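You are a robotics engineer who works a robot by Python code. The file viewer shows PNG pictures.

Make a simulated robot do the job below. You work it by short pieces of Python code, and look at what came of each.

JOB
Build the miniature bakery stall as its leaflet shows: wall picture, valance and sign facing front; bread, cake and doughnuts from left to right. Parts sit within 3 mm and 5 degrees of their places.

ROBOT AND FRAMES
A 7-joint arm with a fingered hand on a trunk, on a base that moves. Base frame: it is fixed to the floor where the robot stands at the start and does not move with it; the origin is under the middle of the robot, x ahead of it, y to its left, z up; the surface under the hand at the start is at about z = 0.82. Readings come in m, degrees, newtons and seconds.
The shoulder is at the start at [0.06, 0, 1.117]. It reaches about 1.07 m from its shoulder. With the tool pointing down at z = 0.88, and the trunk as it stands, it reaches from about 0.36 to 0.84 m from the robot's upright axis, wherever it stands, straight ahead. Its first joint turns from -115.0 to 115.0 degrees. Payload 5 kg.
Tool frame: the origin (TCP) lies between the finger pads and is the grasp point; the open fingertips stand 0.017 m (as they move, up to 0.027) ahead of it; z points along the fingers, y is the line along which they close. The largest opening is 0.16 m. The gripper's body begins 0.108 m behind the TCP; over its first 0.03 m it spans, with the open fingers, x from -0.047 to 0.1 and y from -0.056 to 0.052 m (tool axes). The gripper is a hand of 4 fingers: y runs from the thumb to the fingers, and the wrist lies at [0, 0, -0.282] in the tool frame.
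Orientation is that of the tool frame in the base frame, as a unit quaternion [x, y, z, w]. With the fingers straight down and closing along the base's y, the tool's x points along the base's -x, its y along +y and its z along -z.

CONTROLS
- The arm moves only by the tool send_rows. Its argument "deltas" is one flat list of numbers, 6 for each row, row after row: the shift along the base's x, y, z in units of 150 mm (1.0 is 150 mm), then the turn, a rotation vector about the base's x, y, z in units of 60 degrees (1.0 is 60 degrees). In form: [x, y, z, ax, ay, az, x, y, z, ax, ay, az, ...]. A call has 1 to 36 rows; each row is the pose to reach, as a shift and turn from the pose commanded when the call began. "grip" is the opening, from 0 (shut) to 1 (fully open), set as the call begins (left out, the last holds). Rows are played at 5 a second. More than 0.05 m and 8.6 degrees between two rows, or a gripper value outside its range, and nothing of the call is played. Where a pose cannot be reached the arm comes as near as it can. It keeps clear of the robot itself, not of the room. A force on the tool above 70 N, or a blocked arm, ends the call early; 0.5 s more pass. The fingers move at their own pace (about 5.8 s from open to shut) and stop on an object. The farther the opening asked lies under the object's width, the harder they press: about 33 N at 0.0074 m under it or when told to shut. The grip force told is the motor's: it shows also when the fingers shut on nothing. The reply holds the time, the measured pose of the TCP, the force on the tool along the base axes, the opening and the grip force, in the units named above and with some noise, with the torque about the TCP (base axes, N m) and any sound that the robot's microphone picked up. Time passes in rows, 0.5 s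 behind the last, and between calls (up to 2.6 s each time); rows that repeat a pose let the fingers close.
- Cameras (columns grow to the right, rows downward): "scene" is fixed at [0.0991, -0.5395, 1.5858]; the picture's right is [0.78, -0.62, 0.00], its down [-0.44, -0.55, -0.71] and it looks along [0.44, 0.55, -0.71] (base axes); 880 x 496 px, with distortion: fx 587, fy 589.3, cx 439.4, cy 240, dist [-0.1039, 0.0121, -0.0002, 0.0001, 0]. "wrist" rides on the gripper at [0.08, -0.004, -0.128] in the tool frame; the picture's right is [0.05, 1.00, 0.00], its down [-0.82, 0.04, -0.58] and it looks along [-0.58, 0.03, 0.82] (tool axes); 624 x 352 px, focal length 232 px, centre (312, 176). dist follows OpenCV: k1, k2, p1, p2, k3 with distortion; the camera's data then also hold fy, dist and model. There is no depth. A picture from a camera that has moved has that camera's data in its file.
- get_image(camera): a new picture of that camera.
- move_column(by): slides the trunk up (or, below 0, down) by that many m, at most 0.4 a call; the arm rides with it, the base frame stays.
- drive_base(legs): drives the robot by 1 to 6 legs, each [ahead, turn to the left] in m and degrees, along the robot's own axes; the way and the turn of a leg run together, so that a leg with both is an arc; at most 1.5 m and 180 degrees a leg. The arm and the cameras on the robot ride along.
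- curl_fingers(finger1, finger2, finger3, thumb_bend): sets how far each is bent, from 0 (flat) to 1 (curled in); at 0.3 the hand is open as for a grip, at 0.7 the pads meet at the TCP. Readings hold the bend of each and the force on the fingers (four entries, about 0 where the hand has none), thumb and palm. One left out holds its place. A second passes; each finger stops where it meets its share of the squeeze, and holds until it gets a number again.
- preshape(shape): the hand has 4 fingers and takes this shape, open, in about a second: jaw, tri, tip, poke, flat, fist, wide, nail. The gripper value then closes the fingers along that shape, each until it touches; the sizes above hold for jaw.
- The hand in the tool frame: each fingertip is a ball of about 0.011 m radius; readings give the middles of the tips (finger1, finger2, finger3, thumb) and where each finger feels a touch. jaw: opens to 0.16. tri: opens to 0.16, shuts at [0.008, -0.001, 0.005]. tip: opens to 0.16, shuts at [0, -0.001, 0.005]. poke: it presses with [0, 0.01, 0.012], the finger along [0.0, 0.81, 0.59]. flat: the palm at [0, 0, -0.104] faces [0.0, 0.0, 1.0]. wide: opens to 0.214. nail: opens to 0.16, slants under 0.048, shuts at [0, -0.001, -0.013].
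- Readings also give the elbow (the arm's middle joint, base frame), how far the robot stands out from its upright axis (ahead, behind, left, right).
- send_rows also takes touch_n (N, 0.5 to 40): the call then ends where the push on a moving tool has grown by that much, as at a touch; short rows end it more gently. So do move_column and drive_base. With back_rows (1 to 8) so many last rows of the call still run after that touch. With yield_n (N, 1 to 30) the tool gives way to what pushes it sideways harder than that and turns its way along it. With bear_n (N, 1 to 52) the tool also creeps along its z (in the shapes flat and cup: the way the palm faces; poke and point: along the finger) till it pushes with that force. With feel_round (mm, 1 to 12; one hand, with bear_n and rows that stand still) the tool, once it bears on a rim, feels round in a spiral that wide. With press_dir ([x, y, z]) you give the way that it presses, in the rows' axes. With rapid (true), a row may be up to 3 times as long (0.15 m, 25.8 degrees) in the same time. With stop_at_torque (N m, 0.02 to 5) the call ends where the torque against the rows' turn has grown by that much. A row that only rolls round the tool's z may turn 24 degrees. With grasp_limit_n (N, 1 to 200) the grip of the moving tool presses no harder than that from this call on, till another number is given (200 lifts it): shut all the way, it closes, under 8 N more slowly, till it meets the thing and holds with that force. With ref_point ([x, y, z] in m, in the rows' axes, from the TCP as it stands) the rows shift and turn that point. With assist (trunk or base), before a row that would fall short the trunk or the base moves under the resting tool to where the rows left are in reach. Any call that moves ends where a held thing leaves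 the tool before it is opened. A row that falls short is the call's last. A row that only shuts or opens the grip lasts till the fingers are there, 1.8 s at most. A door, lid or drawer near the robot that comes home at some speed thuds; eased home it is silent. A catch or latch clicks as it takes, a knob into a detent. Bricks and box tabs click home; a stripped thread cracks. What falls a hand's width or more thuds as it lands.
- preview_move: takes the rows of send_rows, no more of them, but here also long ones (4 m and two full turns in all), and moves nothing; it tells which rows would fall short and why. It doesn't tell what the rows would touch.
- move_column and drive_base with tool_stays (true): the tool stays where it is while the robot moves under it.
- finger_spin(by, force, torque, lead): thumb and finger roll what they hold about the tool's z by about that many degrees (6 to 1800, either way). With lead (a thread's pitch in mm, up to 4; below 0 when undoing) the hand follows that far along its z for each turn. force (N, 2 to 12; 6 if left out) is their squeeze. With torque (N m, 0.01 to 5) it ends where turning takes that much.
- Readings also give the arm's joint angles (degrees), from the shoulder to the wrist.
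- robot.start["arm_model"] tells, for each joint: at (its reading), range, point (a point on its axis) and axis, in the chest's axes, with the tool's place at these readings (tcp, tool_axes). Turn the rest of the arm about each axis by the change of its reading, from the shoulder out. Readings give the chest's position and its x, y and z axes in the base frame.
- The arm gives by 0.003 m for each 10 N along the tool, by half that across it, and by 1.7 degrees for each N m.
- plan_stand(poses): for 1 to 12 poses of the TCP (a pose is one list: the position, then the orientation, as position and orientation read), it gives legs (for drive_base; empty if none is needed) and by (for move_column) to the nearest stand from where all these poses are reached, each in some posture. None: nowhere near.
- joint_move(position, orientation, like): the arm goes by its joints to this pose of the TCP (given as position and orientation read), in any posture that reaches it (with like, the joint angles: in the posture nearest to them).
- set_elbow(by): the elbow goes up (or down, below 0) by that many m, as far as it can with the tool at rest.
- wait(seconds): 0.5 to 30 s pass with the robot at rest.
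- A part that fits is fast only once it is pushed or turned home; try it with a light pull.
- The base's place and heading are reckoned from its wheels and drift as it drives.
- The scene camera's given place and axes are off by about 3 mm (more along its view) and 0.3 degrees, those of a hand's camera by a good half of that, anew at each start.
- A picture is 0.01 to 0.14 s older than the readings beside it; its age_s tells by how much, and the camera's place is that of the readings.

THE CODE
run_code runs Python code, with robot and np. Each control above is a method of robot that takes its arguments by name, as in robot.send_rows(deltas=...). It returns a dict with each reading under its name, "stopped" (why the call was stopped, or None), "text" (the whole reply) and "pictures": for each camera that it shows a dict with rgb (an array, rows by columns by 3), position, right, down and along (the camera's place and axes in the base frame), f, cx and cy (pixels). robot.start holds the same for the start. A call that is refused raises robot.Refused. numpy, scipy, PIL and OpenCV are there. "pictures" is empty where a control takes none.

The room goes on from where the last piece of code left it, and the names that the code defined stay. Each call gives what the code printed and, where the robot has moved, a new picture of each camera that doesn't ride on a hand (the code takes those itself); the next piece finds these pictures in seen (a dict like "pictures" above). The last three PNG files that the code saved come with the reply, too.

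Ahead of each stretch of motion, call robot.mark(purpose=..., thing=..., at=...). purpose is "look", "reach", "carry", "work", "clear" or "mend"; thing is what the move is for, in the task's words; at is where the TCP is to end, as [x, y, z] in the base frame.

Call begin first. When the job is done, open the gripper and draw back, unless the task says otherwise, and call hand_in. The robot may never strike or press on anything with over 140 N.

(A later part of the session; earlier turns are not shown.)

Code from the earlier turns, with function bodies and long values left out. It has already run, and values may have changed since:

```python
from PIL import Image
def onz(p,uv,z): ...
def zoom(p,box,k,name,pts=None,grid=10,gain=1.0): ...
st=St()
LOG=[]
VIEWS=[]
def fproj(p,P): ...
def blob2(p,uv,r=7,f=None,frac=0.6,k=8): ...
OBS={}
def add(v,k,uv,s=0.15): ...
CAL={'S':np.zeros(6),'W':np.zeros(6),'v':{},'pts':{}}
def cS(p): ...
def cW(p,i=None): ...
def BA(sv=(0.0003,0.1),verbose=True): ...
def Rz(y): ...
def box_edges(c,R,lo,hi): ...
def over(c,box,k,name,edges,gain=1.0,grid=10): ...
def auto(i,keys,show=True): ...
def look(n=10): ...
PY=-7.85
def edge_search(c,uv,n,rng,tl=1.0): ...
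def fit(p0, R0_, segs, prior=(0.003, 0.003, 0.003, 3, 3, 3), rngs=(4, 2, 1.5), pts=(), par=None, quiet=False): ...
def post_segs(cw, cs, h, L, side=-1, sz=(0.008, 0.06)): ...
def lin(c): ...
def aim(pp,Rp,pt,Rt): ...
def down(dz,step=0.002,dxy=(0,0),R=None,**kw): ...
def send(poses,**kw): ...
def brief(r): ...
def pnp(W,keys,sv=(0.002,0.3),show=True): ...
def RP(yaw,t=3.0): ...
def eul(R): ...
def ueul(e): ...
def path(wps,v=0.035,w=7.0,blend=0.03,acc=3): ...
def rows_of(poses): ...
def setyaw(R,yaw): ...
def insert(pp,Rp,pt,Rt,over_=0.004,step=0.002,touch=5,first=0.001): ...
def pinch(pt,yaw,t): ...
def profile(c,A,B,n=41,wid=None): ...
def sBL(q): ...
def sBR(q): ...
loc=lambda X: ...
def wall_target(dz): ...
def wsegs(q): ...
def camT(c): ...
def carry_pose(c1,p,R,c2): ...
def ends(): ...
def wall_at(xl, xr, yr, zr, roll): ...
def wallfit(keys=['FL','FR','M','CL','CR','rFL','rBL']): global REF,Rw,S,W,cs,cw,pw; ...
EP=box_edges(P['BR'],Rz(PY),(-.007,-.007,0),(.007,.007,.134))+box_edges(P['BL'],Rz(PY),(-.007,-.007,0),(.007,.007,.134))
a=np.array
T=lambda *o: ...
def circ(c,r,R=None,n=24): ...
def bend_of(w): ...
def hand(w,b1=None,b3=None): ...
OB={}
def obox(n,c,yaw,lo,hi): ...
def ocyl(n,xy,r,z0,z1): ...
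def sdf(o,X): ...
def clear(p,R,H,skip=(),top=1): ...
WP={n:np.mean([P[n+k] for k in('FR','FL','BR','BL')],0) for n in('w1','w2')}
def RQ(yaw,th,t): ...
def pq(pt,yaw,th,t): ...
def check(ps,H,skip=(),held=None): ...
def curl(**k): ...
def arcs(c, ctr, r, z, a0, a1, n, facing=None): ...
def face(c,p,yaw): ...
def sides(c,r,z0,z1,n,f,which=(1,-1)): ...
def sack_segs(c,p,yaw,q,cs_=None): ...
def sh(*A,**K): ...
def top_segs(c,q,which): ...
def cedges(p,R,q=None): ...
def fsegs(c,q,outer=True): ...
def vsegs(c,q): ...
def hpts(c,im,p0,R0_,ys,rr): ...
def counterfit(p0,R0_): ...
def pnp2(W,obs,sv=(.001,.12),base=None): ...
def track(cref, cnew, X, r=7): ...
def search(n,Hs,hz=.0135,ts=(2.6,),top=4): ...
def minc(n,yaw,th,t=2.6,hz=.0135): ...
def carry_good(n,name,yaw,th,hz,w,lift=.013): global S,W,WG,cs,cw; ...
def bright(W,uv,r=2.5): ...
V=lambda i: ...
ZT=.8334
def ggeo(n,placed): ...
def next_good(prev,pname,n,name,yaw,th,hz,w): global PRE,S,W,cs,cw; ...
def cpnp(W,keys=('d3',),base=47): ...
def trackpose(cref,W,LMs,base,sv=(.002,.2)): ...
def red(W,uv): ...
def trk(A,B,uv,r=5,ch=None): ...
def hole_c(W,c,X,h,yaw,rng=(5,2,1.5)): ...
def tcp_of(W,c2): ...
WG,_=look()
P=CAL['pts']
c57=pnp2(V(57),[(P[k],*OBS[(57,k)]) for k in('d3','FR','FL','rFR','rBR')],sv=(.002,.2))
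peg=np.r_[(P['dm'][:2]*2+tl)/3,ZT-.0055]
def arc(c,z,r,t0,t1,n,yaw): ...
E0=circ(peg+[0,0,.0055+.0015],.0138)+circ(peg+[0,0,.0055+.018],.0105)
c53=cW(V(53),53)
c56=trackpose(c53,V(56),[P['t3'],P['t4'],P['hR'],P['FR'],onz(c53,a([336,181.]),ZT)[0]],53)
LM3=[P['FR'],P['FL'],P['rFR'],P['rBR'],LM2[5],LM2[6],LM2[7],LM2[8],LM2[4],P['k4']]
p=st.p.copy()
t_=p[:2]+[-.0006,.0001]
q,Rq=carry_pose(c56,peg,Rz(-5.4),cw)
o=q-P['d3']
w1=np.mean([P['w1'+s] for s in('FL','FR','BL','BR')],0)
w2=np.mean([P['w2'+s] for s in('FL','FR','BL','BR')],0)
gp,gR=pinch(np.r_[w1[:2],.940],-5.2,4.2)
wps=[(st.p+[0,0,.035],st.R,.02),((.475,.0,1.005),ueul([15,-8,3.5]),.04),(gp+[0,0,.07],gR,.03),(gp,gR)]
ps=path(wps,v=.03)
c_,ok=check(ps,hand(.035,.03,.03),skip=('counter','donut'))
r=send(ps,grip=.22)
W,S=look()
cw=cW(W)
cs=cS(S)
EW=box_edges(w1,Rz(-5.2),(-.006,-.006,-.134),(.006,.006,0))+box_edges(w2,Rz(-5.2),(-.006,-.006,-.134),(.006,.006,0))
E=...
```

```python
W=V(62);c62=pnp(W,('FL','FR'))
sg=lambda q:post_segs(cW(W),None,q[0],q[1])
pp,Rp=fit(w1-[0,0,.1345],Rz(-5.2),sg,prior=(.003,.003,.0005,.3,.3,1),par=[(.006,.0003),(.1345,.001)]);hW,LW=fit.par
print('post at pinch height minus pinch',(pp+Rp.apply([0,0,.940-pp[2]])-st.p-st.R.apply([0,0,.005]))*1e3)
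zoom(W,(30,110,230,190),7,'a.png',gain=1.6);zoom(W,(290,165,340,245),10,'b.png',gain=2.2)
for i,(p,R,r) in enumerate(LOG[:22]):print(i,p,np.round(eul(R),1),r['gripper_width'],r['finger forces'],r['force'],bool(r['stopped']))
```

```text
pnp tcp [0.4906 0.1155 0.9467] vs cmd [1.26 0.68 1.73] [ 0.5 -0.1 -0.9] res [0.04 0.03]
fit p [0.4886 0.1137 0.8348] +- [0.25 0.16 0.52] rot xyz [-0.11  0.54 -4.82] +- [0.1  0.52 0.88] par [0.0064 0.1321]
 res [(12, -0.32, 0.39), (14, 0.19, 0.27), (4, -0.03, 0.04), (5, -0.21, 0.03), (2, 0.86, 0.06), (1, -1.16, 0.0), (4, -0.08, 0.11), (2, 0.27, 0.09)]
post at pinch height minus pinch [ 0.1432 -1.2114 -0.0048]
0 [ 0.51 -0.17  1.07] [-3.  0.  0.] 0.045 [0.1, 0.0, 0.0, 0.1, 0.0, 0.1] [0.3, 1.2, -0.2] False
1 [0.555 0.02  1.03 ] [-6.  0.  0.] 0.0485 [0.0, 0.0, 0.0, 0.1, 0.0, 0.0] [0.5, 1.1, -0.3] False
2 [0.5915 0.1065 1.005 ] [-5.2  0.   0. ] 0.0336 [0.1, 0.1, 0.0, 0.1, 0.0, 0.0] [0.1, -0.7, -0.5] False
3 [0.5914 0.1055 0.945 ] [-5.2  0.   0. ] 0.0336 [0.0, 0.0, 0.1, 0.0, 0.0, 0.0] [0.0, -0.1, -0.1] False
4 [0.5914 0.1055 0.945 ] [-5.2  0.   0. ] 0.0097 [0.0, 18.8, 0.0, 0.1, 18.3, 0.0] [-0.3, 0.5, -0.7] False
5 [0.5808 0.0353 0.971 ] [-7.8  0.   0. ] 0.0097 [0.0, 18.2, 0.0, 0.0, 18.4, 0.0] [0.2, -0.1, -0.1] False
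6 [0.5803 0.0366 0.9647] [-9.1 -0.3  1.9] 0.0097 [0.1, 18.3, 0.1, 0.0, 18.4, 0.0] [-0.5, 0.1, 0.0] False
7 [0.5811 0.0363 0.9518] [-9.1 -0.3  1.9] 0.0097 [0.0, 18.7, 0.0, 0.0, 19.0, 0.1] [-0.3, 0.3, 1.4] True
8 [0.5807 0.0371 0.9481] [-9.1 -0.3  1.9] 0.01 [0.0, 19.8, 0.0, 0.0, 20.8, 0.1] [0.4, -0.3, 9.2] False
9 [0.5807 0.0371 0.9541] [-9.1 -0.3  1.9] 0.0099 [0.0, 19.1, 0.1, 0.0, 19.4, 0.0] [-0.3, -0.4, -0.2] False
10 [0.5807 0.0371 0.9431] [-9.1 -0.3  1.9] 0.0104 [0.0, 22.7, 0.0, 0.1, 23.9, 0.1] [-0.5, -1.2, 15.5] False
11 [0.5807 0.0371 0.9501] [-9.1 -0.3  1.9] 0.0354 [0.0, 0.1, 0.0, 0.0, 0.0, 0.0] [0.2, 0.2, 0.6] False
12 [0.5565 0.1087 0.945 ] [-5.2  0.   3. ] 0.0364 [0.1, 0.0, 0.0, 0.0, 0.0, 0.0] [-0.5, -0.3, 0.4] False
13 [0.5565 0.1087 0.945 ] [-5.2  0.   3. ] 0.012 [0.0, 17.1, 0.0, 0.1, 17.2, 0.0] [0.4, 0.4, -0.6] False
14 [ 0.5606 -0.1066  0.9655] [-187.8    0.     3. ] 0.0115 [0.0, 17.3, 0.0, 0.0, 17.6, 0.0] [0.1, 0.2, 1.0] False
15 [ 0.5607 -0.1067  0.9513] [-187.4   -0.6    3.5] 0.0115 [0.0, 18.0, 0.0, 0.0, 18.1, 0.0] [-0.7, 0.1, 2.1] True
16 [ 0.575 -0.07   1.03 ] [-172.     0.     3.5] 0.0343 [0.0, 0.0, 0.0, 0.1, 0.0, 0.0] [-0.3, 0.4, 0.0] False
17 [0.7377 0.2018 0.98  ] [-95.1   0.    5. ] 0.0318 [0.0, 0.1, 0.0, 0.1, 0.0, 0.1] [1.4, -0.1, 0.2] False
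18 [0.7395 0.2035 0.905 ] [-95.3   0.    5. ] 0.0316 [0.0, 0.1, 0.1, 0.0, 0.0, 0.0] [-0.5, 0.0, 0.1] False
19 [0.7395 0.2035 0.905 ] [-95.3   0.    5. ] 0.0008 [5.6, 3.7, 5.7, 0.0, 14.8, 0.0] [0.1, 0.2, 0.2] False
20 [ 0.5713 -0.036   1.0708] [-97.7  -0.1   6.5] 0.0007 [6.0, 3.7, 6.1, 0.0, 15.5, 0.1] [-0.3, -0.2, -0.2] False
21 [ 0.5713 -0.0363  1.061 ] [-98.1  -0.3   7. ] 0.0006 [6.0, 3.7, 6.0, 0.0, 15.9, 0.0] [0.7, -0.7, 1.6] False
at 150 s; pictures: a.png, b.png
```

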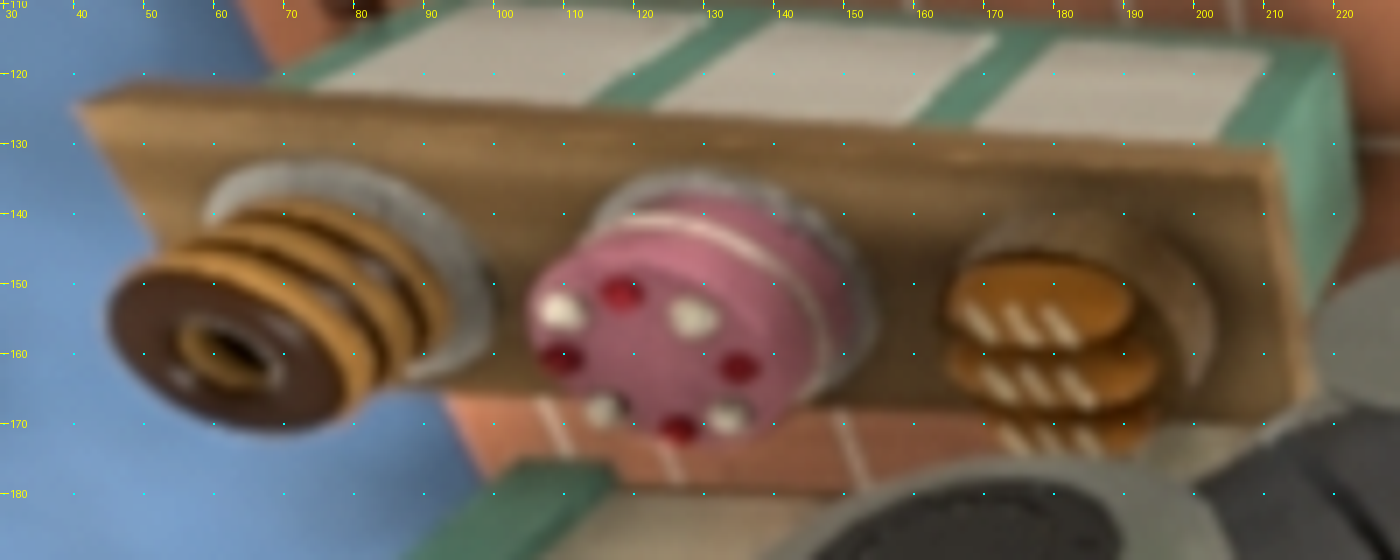

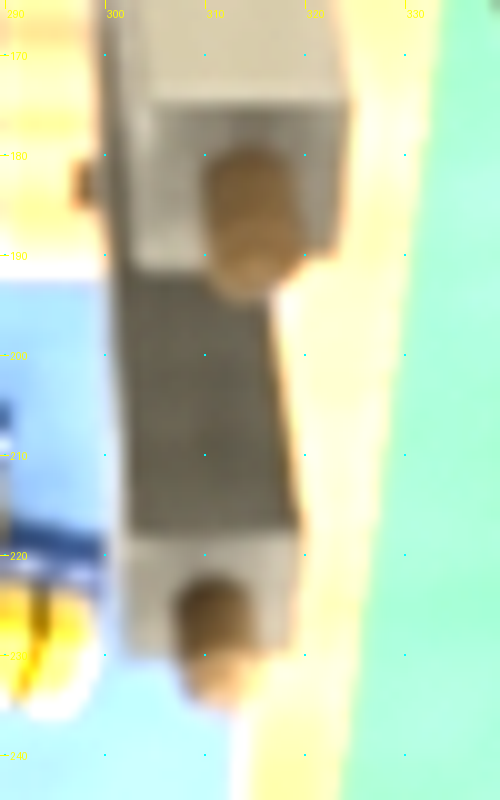

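```python
def withpost(H,R):
    Z=np.arange(-.112,.03,.006);C=a([R.inv().apply([0,0,z])+[0,-.001,.005] for z in Z]);return np.vstack([H[0],C]),np.r_[H[1],[.007]*len(C)],H[2]+['post']*len(C)
OB.pop('w1')
hp,hR=pinch(np.r_[P['FR'][:2],.940+.0067+.015],PY,4.2);hp=hp+[0,.0006,0]
wps=[(st.p+[0,0,.04],st.R,.018),((.450,.04,.985),st.R,.04),((.440,-.112,.982),hR,.03),(hp+[0,-.002,.008],hR,.008),(hp,hR)]
ps=path(wps,v=.028);H=withpost(hand(.010,.2,.2),st.R)
c_,ok=check(ps,H,skip=('rack','plate','table'));print([clear(p,R,H,skip=('rack','plate','table'),top=1) for p,R in ps]);assert ok and c_>3
r=send([(st.p,st.R)],grip=0.0,grasp_limit_n=20);print(r['fingertips'])
assert r['finger forces'][1]>10 and abs(r['gripper_width']-.01)<.004
WG,_=look()
robot.mark(purpose='carry',thing='white front post',at=list(hp-[0,0,.015]))
r=send(ps+[ps[-1]])
W,S=look();cs=cS(S);cw=cW(W)
pp2,Rp2=carry_pose(cW(V(62)),pp,Rp,cw)
E=box_edges(pp2,Rp2,(-.006,-.006,0),(.006,.006,.1335))+box_edges(P['FR'],Rz(PY),(-.0043,-.0043,0),(.0043,.0043,0))
over(cw,(0,0,624,352),2,'a.png',E,gain=1.2,grid=50)
Image.fromarray(np.hstack([zoom(V(62),(280,75,345,205),7,None,gain=1.4),zoom(WG,(280,75,345,205),7,None,gain=1.4),zoom(W,(280,75,345,205),7,None,gain=1.4)])).save('b.png')
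over(cs,(405,215,485,325),8,'c.png',E,gain=1.2)
```

```text
rows 14 least clearance (4.3, 'counter', 'post', 13) reach True
[[(16.8, 'w2', 'th2')], [(16.8, 'w2', 'th2')], [(19.9, 'w2', 'f22')], [(30.6, 'w2', 'f22')], [(28.9, 'counter', 'post')], [(20.9, 'w2', 'f32')], [(20.7, 'w2', 'f32')], [(28.3, 'counter', 'post')], [(26.3, 'counter', 'post')], [(24.4, 'counter', 'post')], [(26.8, 'counter', 'post')], [(14.0, 'counter', 'post')], [(6.6, 'counter', 'post')], [(4.3, 'counter', 'post')]]
t 151.5 stop None cmd [0.4894 0.1148 0.945 ] pos [0.4897, 0.1165, 0.9462] zyx [-4.9 -0.4  4.3] F [1.1, 0.3, -0.3] T [0.01, 0.0, 0.0] w 0.0081 [0.0, 18.5, 0.0, 0.1, 18.5, 0.0]
   > mean force: [0.07, -0.02, 0.27]
   > touch: [-, [0.0003, 0.0053, 0.0046], -, [-0.0001, -0.0074, 0.0038]]
[[0.03, 0.1099, -0.0029], [0.0005, 0.012, 0.006], [-0.0298, 0.1107, -0.0043], [-0.0001, -0.0167, 0.0036]]
view 63 rep-cmd [1.3 0.1 0.2]
t 154.7 stop None cmd [ 0.4777 -0.0954  0.9667] pos [0.4757, -0.0965, 0.9666] zyx [-7.5 -0.2  4.4] F [0.4, 0.2, -0.2] T [-0.02, 0.02, -0.02] w 0.0081 [0.0, 18.4, 0.0, 0.0, 18.4, 0.0]
   > touch: [-, [-0.0005, 0.0049, 0.0049], -, [-0.0002, -0.0067, 0.0046]]
view 64 rep-cmd [-1.4 -0.7 -0.1]
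at 155 s; pictures: scene, a.png, b.png, c.png
```

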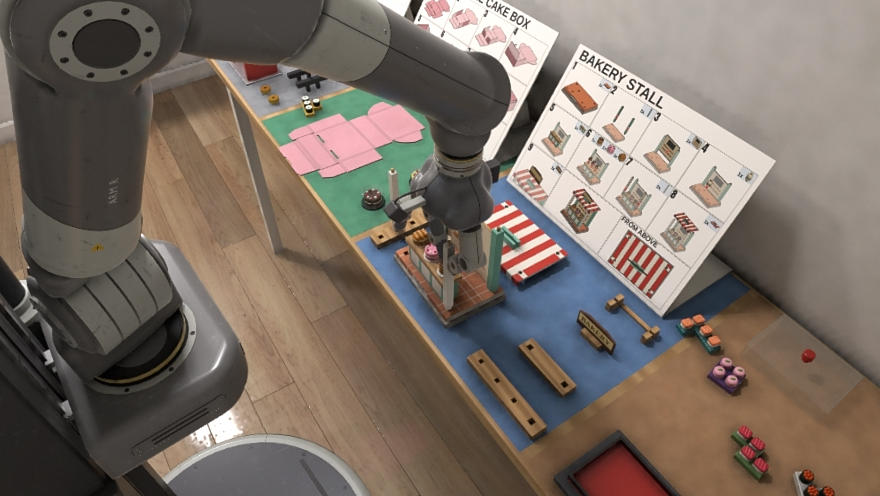

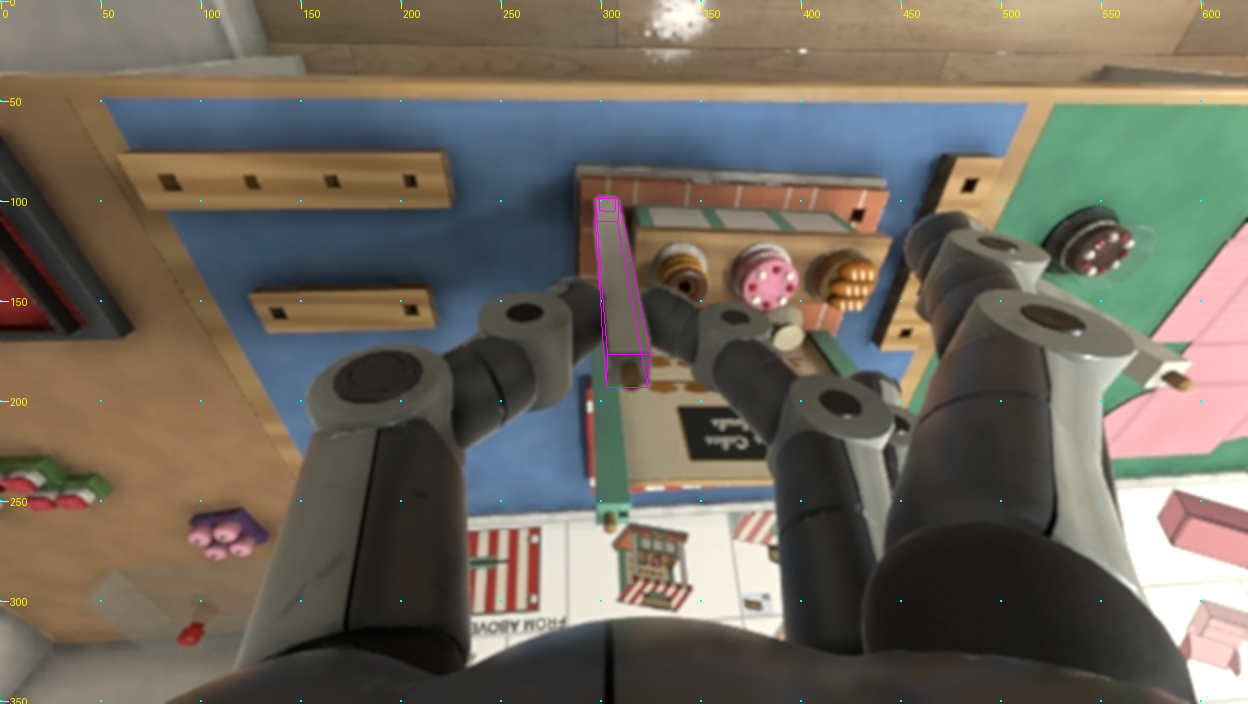

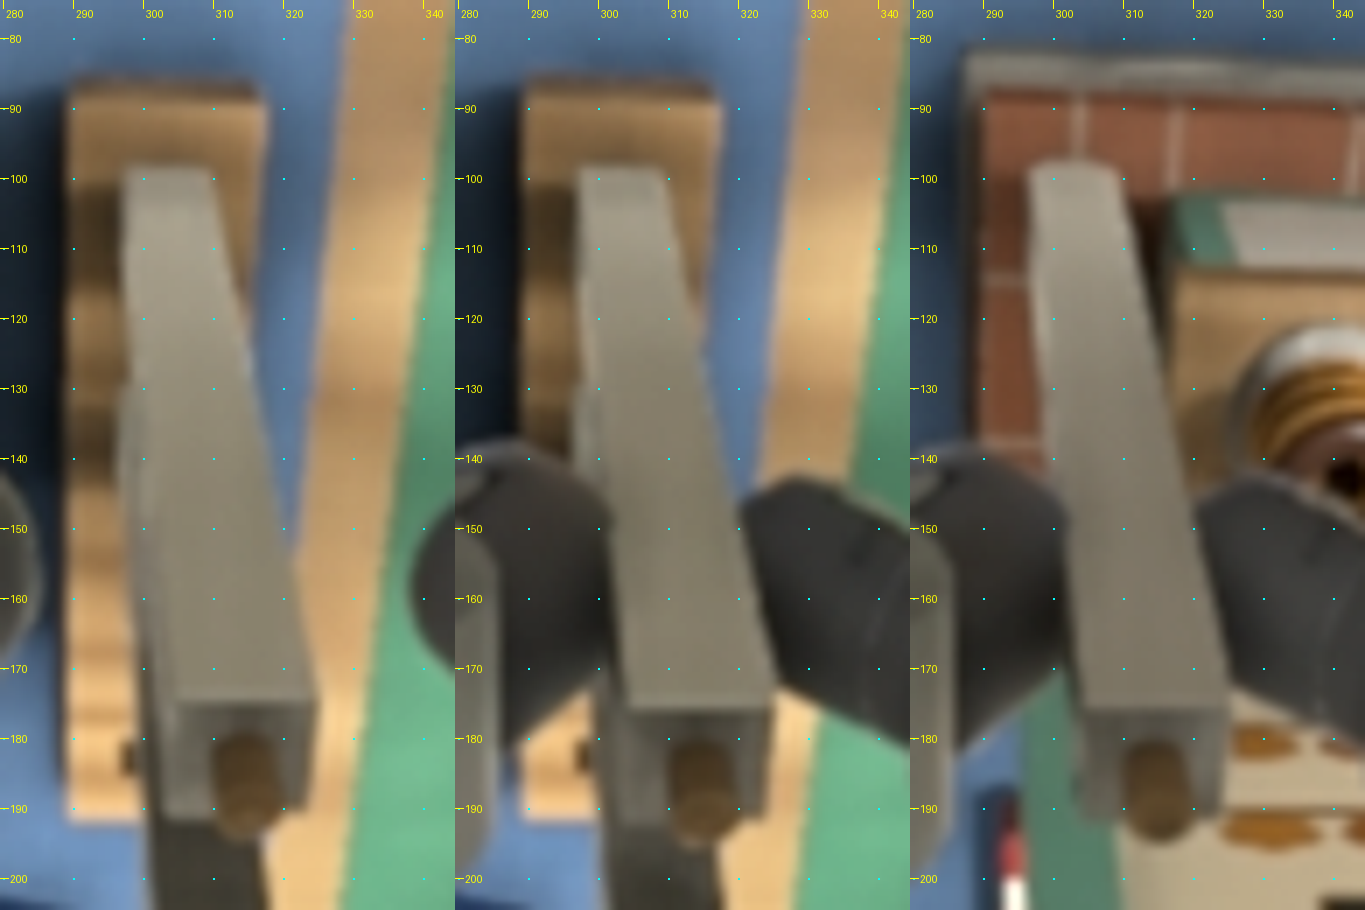

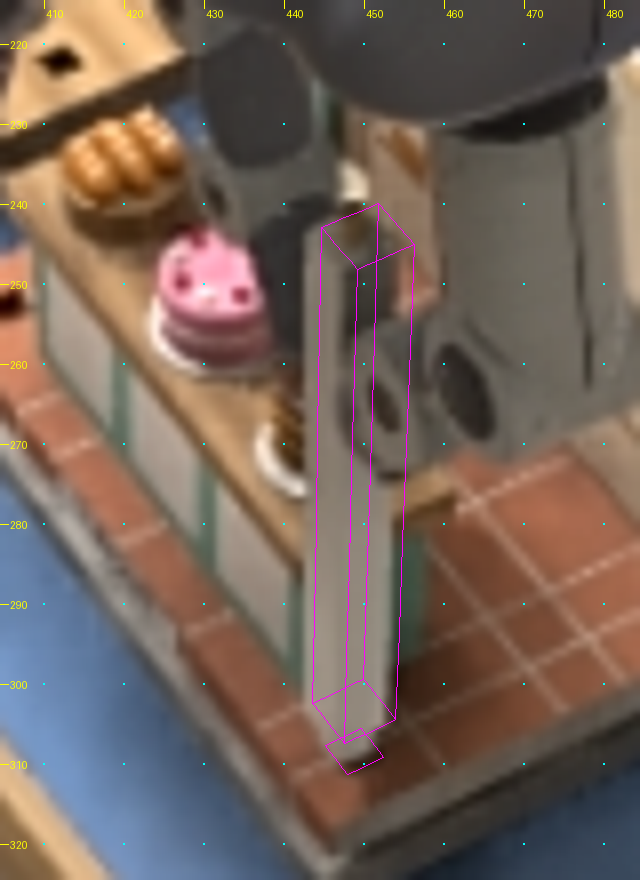

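```python
auto(64,('FL','t3','t4','hL','hR','k4'));auto(62,('FL','FR'))
BA(verbose=False);P=CAL['pts'];print({k:P[k] for k in('FL','FR','BL','BR')})
W,S=VIEWS[64];cs=cS(S)
c64=pnp2(W,[(P[k],*OBS[(64,k)]) for k in('FL','t3','t4','hL','hR','k4')],sv=(.002,.2));print((tcp_of(W,c64)[0]-st.p)*1e3)
def wsegs(cw,cs,q,sz=(.008,.045)):
    h,L=q[:2]
    o=[(cw,(-h,-h,.004),(-h,-h,.07),14),(cw,(-h,h,.004),(-h,h,.08),14),(cw,(-h,-h*.7,0),(-h,h*.7,0),4),(cw,(-h,-h*.7,L),(-h,h*.7,L),5),(cw,(-h*.7,h,L),(h*.7,h,L),4)]
    if cs is not None:h=q[2];o+=[(cs,(-h,h,sz[0]),(-h,h,sz[1]),12),(cs,(h,-h,sz[0]),(h,-h,sz[1]),12),(cs,(-h,h,.09),(-h,h,.125),6)]
    return o
pp,Rp=fit(pp2-[.001,0,0],Rp2,lambda q:wsegs(c64,cs,q),prior=(.003,.003,.001,2,2,2),par=[(.0062,.0003),(.134,.001),(.0062,.0003)])
print((pp+Rp.apply([0,0,-.008])-P['FR'])*1e3)
E=box_edges(pp,Rp,(-.006,-.006,0),(.006,.006,fit.par[1]))+box_edges(P['FR'],Rz(PY),(-.0043,-.0043,0),(.0043,.0043,0))
Image.fromarray(np.hstack([over(cs,(430,230,470,320),10,None,E,gain=1.4),zoom(cs,(430,230,470,320),10,None,gain=1.4),over(c64,(280,85,340,197),8,None,E,gain=1.4).resize((480,900))])).save('a.png')
```

```text
64 FL [425.5 110.2] [-4.06  5.27]
64 t3 [125.6  91.1] [-0.04  1.56]
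64 t4 [84.6 91.2] [0.16 1.43]
64 hL [205.1 154.3] [-0.03  1.27]
64 hR [138.7 156.3] [0.04 0.79]
64 k4 [452.3 166.2] [-1.59  2.27]
62 FL [236.9 119. ] [-1.36 -0.73]
62 FR [ 80.4 111.4] [-0.68  2.05]
cost 222.17593147230983 n 306
S [ 2.79  1.14 -4.74] [ 0.   -0.1  -0.05] +- [1.3  1.2  0.77] [0.07 0.07 0.06]
W [-0.24 -0.61 -0.21] [ 0.06 -0.17  0.14] +- [0.22 0.3  0.33] [0.06 0.04 0.05]
{'FL': array([0.4973, 0.0469, 0.8421]), 'FR': array([ 0.4778, -0.0958,  0.8422]), 'BL': array([0.5804, 0.0356, 0.8421]), 'BR': array([ 0.561 , -0.107 ,  0.8421])}
pnp [ 0.79 -1.83 -2.38] [-0.07 -0.13  0.32] res [2.61 0.07 0.06 0.22 0.11 0.76]
[-2.9251  1.2733  0.8517]
fit p [ 0.4749 -0.096   0.8532] +- [0.28 0.22 1.09] rot xyz [-0.22  0.12 -7.91] +- [0.12 0.25 1.19] par [0.0067 0.1377 0.0061]
 res [(14, 0.17, 0.44), (14, -0.04, 0.12), (4, 0.21, 0.15), (5, 0.0, 0.05), (4, 0.27, 0.46), (12, -0.1, 0.01), (12, -0.03, 0.14), (6, 0.11, 0.04)]
[-2.9435 -0.2571  2.9933]
at 155 s; pictures: a.png
```

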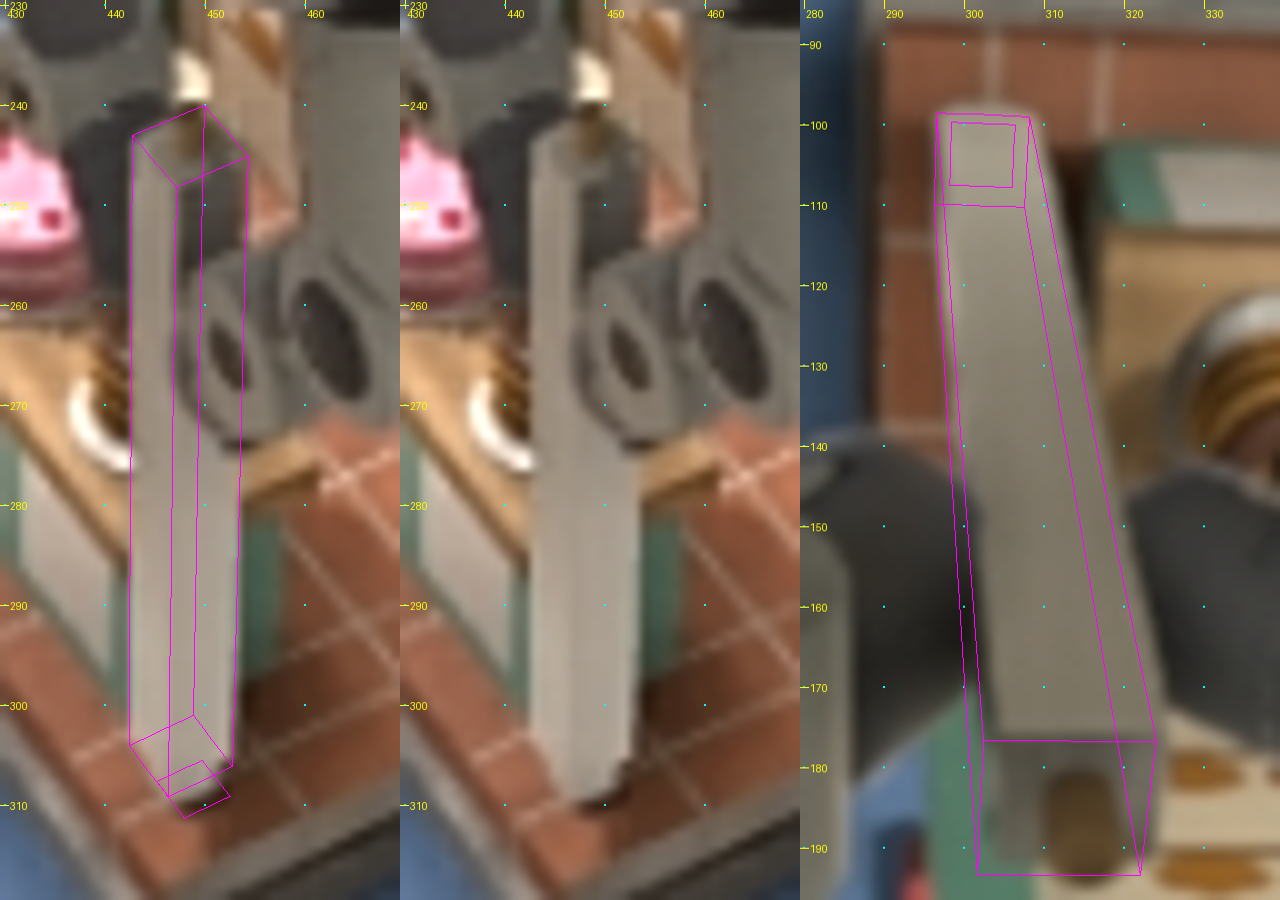

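```python
W=V(64);c=cW(W)
u=hole_c(W,c,onz(c,a([428.5,107.3]),.8421)[0],.0044,PY,(2,1.5));print(u,blob2(W,(428.5,107.3),7,frac=.45))
add(64,'FL',u[0],.2);OBS.pop((64,'k4'))
c=cW(V(62))
for k,uv in(('FL',(236.9,119)),('FR',(78.5,108))):
    u=hole_c(V(62),c,onz(c,a(uv,float),.8421)[0],.0044,PY,(2,1.5));print(u,u[0]-fproj(c,P[k])[0]);add(62,k,u[0],.2)
BA(sv=(.0006,.1),verbose=False);P=CAL['pts'];print({k:P[k] for k in('FL','FR','BL','BR')})
W,S=VIEWS[64];cs=cS(S)
c64=pnp2(W,[(P[k],*OBS[(64,k)]) for k in('FL','t3','t4','hL','hR')],sv=(.002,.15));print((tcp_of(W,c64)[0]-st.p)*1e3)
def wsegs(cw,cs,q,sz=(.008,.045)):
    h,L=q[:2]
    o=[(cw,(-.006,-h,.004),(-.006,-h,.06),14),(cw,(-.006,h,.004),(-.006,h,.08),14),(cw,(-h,-h*.7,0),(-h,h*.7,0),2),(cw,(-.006,-h*.7,L),(-.006,h*.7,L),5),(cw,(-h*.7,h,L),(h*.7,h,L),4)]
    if cs is not None:h=q[2];o+=[(cs,(-h,h,sz[0]),(-h,h,sz[1]),12),(cs,(h,-h,sz[0]),(h,-h,sz[1]),12),(cs,(-h,h,.09),(-h,h,.125),6)]
    return o
pp,Rp=fit(pp2-[.001,0,0],Rp2,lambda q:wsegs(c64,cs,q),prior=(.003,.003,.0005,2,2,2),par=[(.0064,.0003),(.134,.0003),(.0062,.0003)])
print((pp+Rp.apply([0,0,-.008])-P['FR'])*1e3)
E=box_edges(pp,Rp,(-.006,-.006,0),(.006,.006,fit.par[1]))+box_edges(P['FR'],Rz(PY),(-.0043,-.0043,0),(.0043,.0043,0))+box_edges(pp,Rp,(-.004,-.004,-.008),(.004,.004,0))
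Image.fromarray(np.hstack([over(cs,(430,230,470,320),10,None,E,gain=1.4),over(cS(VIEWS[62][1]),(430,230,470,320),10,None,E[12:24],gain=1.4),over(c64,(280,85,340,197),8,None,E,gain=1.4).resize((480,900))])).save('a.png')
```

```text
(array([428.2197, 107.2006]), np.float64(0.00399379267403798)) [428.1703 107.2394]
(array([236.7736, 118.4972]), np.float64(0.004095519928395017)) [-1.3048 -1.172 ]
(array([ 78.8679, 107.9606]), np.float64(0.0042553402590162)) [-2.1617 -1.4382]
cost 102.90991138973867 n 304
S [ 2.48  0.98 -4.74] [ 0.01 -0.12 -0.05] +- [1.35 1.23 0.88] [0.07 0.08 0.07]
W [-0.26 -0.5  -0.22] [ 0.05 -0.16  0.14] +- [0.26 0.31 0.38] [0.06 0.05 0.06]
{'FL': array([0.4974, 0.0468, 0.8422]), 'FR': array([ 0.4778, -0.0959,  0.8423]), 'BL': array([0.5804, 0.0355, 0.8423]), 'BR': array([ 0.5609, -0.1071,  0.8422])}
pnp [ 0.21 -1.37 -1.57] [-0.04 -0.07  0.13] res [0.03 0.05 0.03 0.1  0.11]
[-2.0821  0.5165  0.4452]
fit p [ 0.4745 -0.0965  0.8568] +- [0.22 0.19 0.44] rot xyz [-0.15  0.16 -7.22] +- [0.12 0.19 1.2 ] par [0.0066 0.1343 0.0061]
 res [(14, 0.12, 0.44), (14, -0.05, 0.14), (2, 0.32, 0.01), (5, -0.02, 0.02), (4, 0.21, 0.47), (12, -0.1, 0.03), (12, 0.0, 0.11), (6, 0.18, 0.05)]
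[-3.2701 -0.6493  6.4988]
at 155 s; pictures: a.png
```

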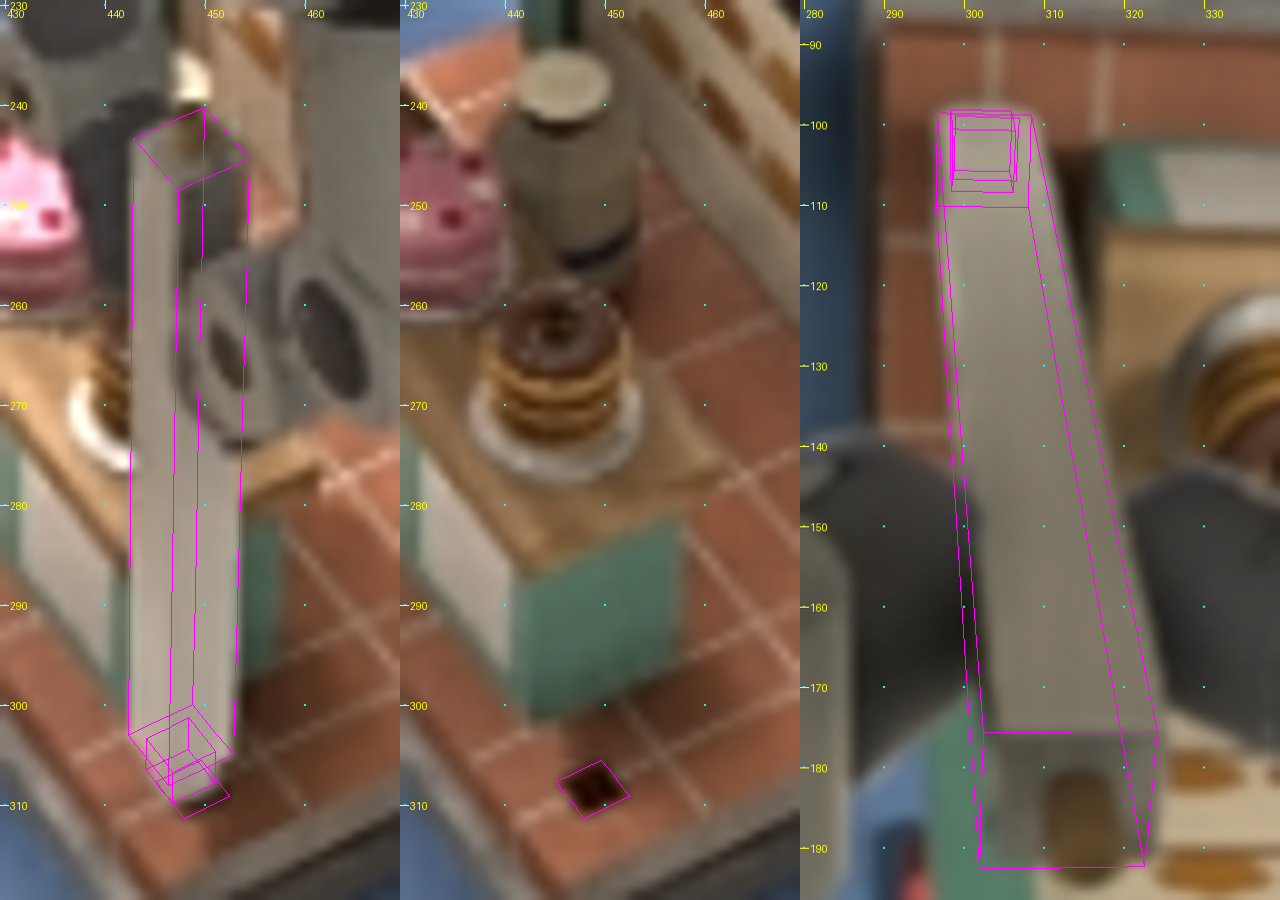

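```python
def wsegs(cw,cs,q,sz=(.008,.045),top=True):
    h,L=q[:2]
    o=[(cw,(.006,-h,.004),(.006,-h,.05),14),(cw,(-.006,h,.004),(-.006,h,.08),14),(cw,(-h,-h*.7,0),(-h,h*.7,0),2),(cw,(-.006,-h*.7,L),(-.006,h*.7,L),5),(cw,(-h*.7,h,L),(h*.7,h,L),4)]
    if cs is not None:
        h=q[2];o+=[(cs,(-h,h,sz[0]),(-h,h,sz[1]),12),(cs,(h,-h,sz[0]),(h,-h,sz[1]),12)]
        if top:o+=[(cs,(-h,h,.09),(-h,h,.125),6)]
    return o
WPAR=[(.0063,.0003),(.134,.0003),(.0062,.0003)]
pp,Rp=fit(pp2-[.002,0,0],Rp2,lambda q:wsegs(c64,cs,q),prior=(.003,.003,.0005,2,2,2),par=WPAR)
print((pp+Rp.apply([0,0,-.008])-P['FR'])*1e3)
E=box_edges(pp,Rp,(-.006,-.006,0),(.006,.006,fit.par[1]))+box_edges(P['FR'],Rz(PY),(-.0043,-.0043,0),(.0043,.0043,0))
Image.fromarray(np.hstack([over(cs,(430,230,470,320),10,None,E,gain=1.4),over(c64,(280,85,340,197),8,None,E,gain=1.4).resize((480,900))])).save('a.png')
```

```text
fit p [ 0.4746 -0.0963  0.8564] +- [0.2  0.09 0.42] rot xyz [-0.26  0.3  -7.22] +- [0.11 0.19 1.17] par [0.0063 0.1341 0.0061]
 res [(14, 0.03, 0.1), (14, -0.01, 0.16), (2, 0.64, 0.03), (5, -0.03, 0.01), (4, 0.04, 0.48), (12, -0.13, 0.03), (12, -0.02, 0.11), (6, 0.19, 0.06)]
[-3.1648 -0.4346  6.1316]
at 155 s; pictures: a.png
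```

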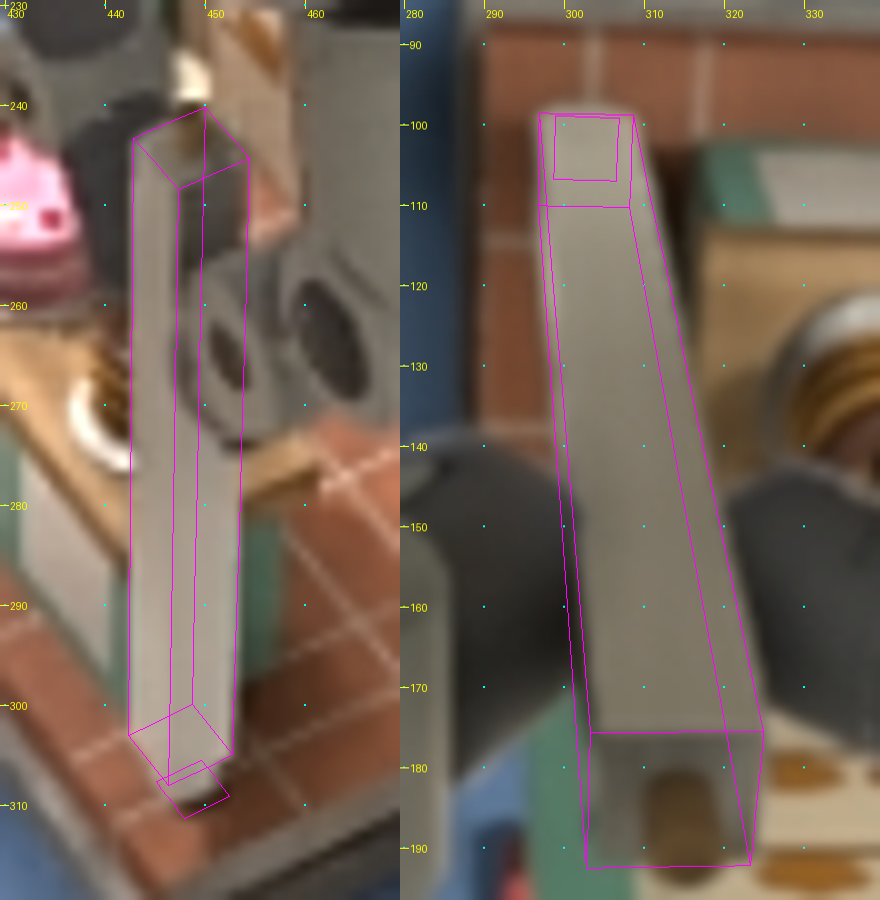

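```python
def post_meas(cref,base,LMs,pp,Rp,k,**kw):
    W,S=look();cw=trackpose(cref,W,LMs,base);cs=cS(S);p1,R1=carry_pose(cref,pp,Rp,cw)
    p2,R2=fit(p1,R1,lambda q:wsegs(cw,cs,q,**kw),prior=(.002,.002,.0003,1,1,1),par=WPAR,rngs=(2,1.5))
    o1=p1+R1.apply([0,0,-.009])-P[k];o2=p2+R2.apply([0,0,-.009])-P[k];print('tracked',o1*1e3,'fit',o2*1e3);return (o1+o2)/2
LM4=[P[k] for k in('FL','t3','t4','hL','hR','k4')]+[np.r_[P['km'][:2],ZT],P['d2']+[0,0,.019],np.r_[P['BR'][:2],.977]]
p=st.p.copy();d=a([.0027,.0004,-.003])
r=send([(p+d*[.7,.7,.4],st.R),(p+d,st.R)])
o=post_meas(c64,64,LM4,pp,Rp,'FR')
if np.linalg.norm(o[:2])<.001:
    p=st.p.copy();t_=p[:2]-o[:2]
    r=send([(np.r_[t_,z],st.R) for z in np.r_[p[2]-.0007,np.arange(p[2]-.003,.947,-.003)]],touch_n=4)
    o=post_meas(c64,64,LM4,pp,Rp,'FR')
zoom(VIEWS[-1][1],(420,230,480,325),9,'a.png',gain=1.3)
```

```text
t 155.4 stop None cmd [ 0.4804 -0.095   0.9637] pos [0.4805, -0.0935, 0.9641] zyx [-7.4 -0.3  4.3] F [0.3, -0.7, -0.5] T [0.01, 0.03, -0.04] w 0.0081 [0.1, 18.4, 0.0, 0.0, 18.4, 0.0]
   > touch: [-, [-0.0005, 0.0052, 0.0048], -, [0.0002, -0.0068, 0.0041]]
view 65 rep-cmd [-0.  -0.3  1.3]
pnp [ 0.5   0.49 -0.13] [ 0.19 -0.01  0.02] res [0.14 0.1  0.08 0.08 0.05 0.03 0.09 0.32 0.06]
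tcp-cmd [-1.01  0.9   1.13]
fit p [ 0.4787 -0.0955  0.854 ] +- [0.19 0.09 0.29] rot xyz [-0.28  0.21 -7.36] +- [0.1  0.16 0.83] par [0.0063 0.1341 0.0059]
 res [(14, 0.03, 0.1), (14, 0.01, 0.1), (2, 0.71, 0.01), (5, -0.02, 0.01), (4, 0.04, 0.37), (12, -0.12, 0.04), (12, -0.03, 0.07), (6, 0.13, 0.04)]
tracked [0.8277 0.3294 2.8141] fit [0.9173 0.3113 2.7137]
t 157.3 stop stopped in row 6: the force on the tool changed by as much as was aske cmd [ 0.4795 -0.0954  0.9527] pos [0.4782, -0.0936, 0.9522] zyx [-7.6 -0.5  4.2] F [1.0, 0.4, 2.3] T [-0.02, -0.01, -0.01] w 0.008 [0.0, 19.3, 0.0, 0.2, 19.2, 0.0]
   > touch: [-, [0.0002, 0.0041, 0.0049], -, [0.0007, -0.0068, 0.0043]]
view 66 rep-cmd [0.1 1.7 0.7]
pnp [1.33 0.04 1.09] [0.22 0.   0.06] res [0.12 0.12 0.06 0.09 0.08 0.1  0.07 0.5  0.14]
tcp-cmd [-0.54  1.73 -0.03]
fit p [ 0.4782 -0.0952  0.8419] +- [0.16 0.09 0.27] rot xyz [-0.44  0.28 -7.19] +- [0.09 0.14 0.78] par [0.0064 0.1339 0.006 ]
 res [(14, -0.01, 0.05), (14, -0.0, 0.12), (2, -0.08, 0.02), (5, 0.03, 0.05), (4, 0.08, 0.41), (12, 0.05, 0.05), (12, 0.0, 0.05), (6, -0.14, 0.14)]
tracked [ 0.4691  0.7564 -9.3007] fit [ 0.4478  0.6115 -9.3872]
at 157 s; pictures: scene, a.png
```

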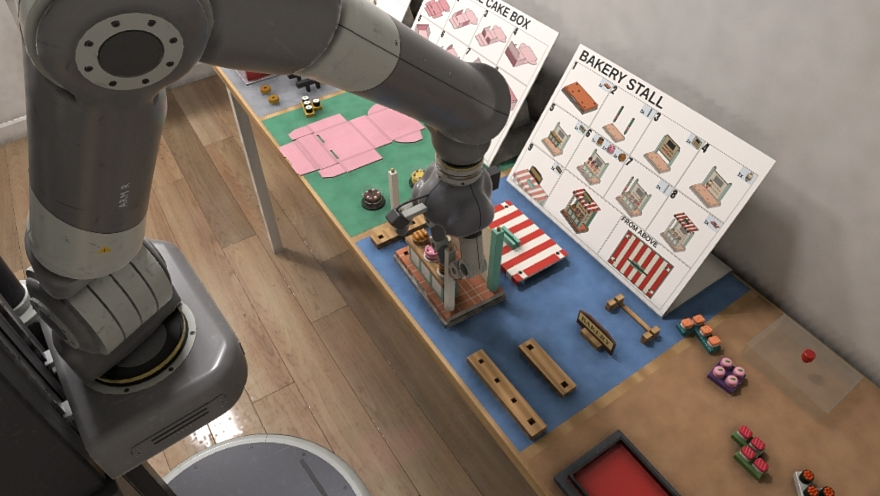

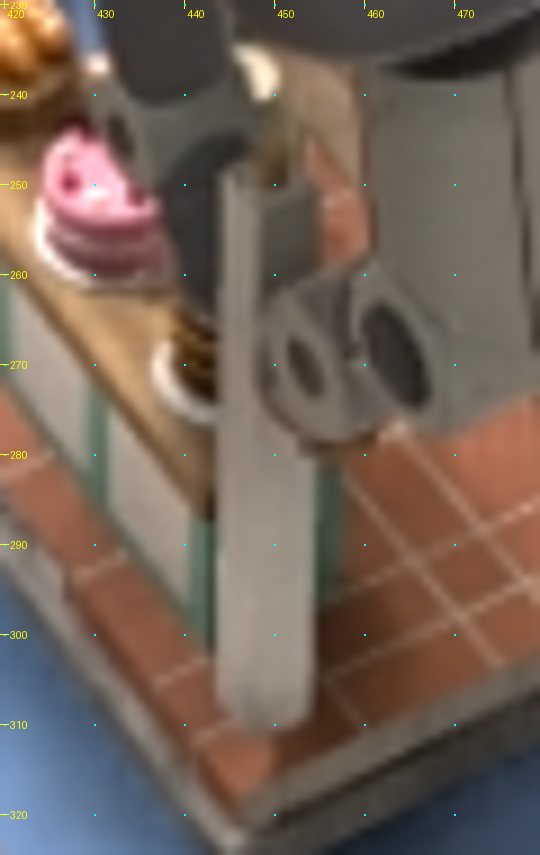

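```python
obox('FR',P['FR'],PY,(-.006,-.006,0),(.006,.006,.141))
gp,gR=pinch(np.r_[w2[:2],.940],-5.2,4.2);gp=gp+[-.0006,0,0]
wps=[(st.p+[0,0,.07],st.R,.03),(gp+[0,0,.075],gR,.03),(gp,gR)]
ps=path(wps,v=.03)
c_,ok=check(ps,hand(.035,.03,.03));assert ok and c_>4
robot.mark(purpose='clear',thing='white front post',at=list(st.p+[0,0,.05]))
r=send([(st.p,st.R)],grip=.22);assert max(r['finger forces'])<2
robot.mark(purpose='reach',thing='second white front post',at=list(gp))
r=send(ps)
W,S=look();cw=cW(W);cs=cS(S);PRE=W
pp,Rp=fit(w2-[0,0,.1345],Rz(-5.2),lambda q:wsegs(cw,None,q),prior=(.003,.003,.0005,.3,.3,1),par=WPAR)
print('post at pinch height minus pinch',(pp+Rp.apply([0,0,.940-pp[2]])-st.p-st.R.apply([0,0,.005]))*1e3)
E=box_edges(pp,Rp,(-.006,-.006,0),(.006,.006,.134))+box_edges(P['FR'],Rz(PY),(-.006,-.006,0),(.006,.006,.134))
over(cw,(0,0,624,352),2,'a.png',E,gain=1.2,grid=50);over(cs,(380,160,520,325),6,'c.png',E[12:]+EP,gain=1.2)
```

```text
rows 15 least clearance (10.4, 'FR', 'th2', 0) reach True
t 158.8 stop None cmd [ 0.4795 -0.0954  0.9527] pos [0.4782, -0.0937, 0.9517] zyx [-7.6 -0.4  4.2] F [0.8, 0.4, -0.1] T [-0.02, 0.03, 0.01] w 0.0347 [0.1, 0.0, 0.1, 0.0, 0.0, 0.1]
   > mean force: [-0.14, -0.02, 1.05]
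t 162.3 stop None cmd [0.5225 0.1116 0.945 ] pos [0.5237, 0.1121, 0.9449] zyx [-5.1 -0.4  4.2] F [-1.2, 0.0, 0.3] T [0.03, -0.01, 0.02] w 0.0347 [0.0, 0.0, 0.0, 0.0, 0.0, 0.0]
view 67 rep-cmd [ 0.7  0.1 -0.1]
fit p [0.5218 0.1118 0.835 ] +- [0.32 0.1  0.5 ] rot xyz [ 0.01  0.37 -5.16] +- [0.09 0.17 0.83] par [0.0054 0.1341 0.0062]
 res [(11, -0.09, 0.45), (14, 0.13, 0.41), (2, 0.07, 0.07), (5, -0.02, 0.01), (4, -0.06, 0.07)]
post at pinch height minus pinch [-0.0728 -0.2014 -0.0022]
at 162 s; pictures: scene, a.png, c.png
```

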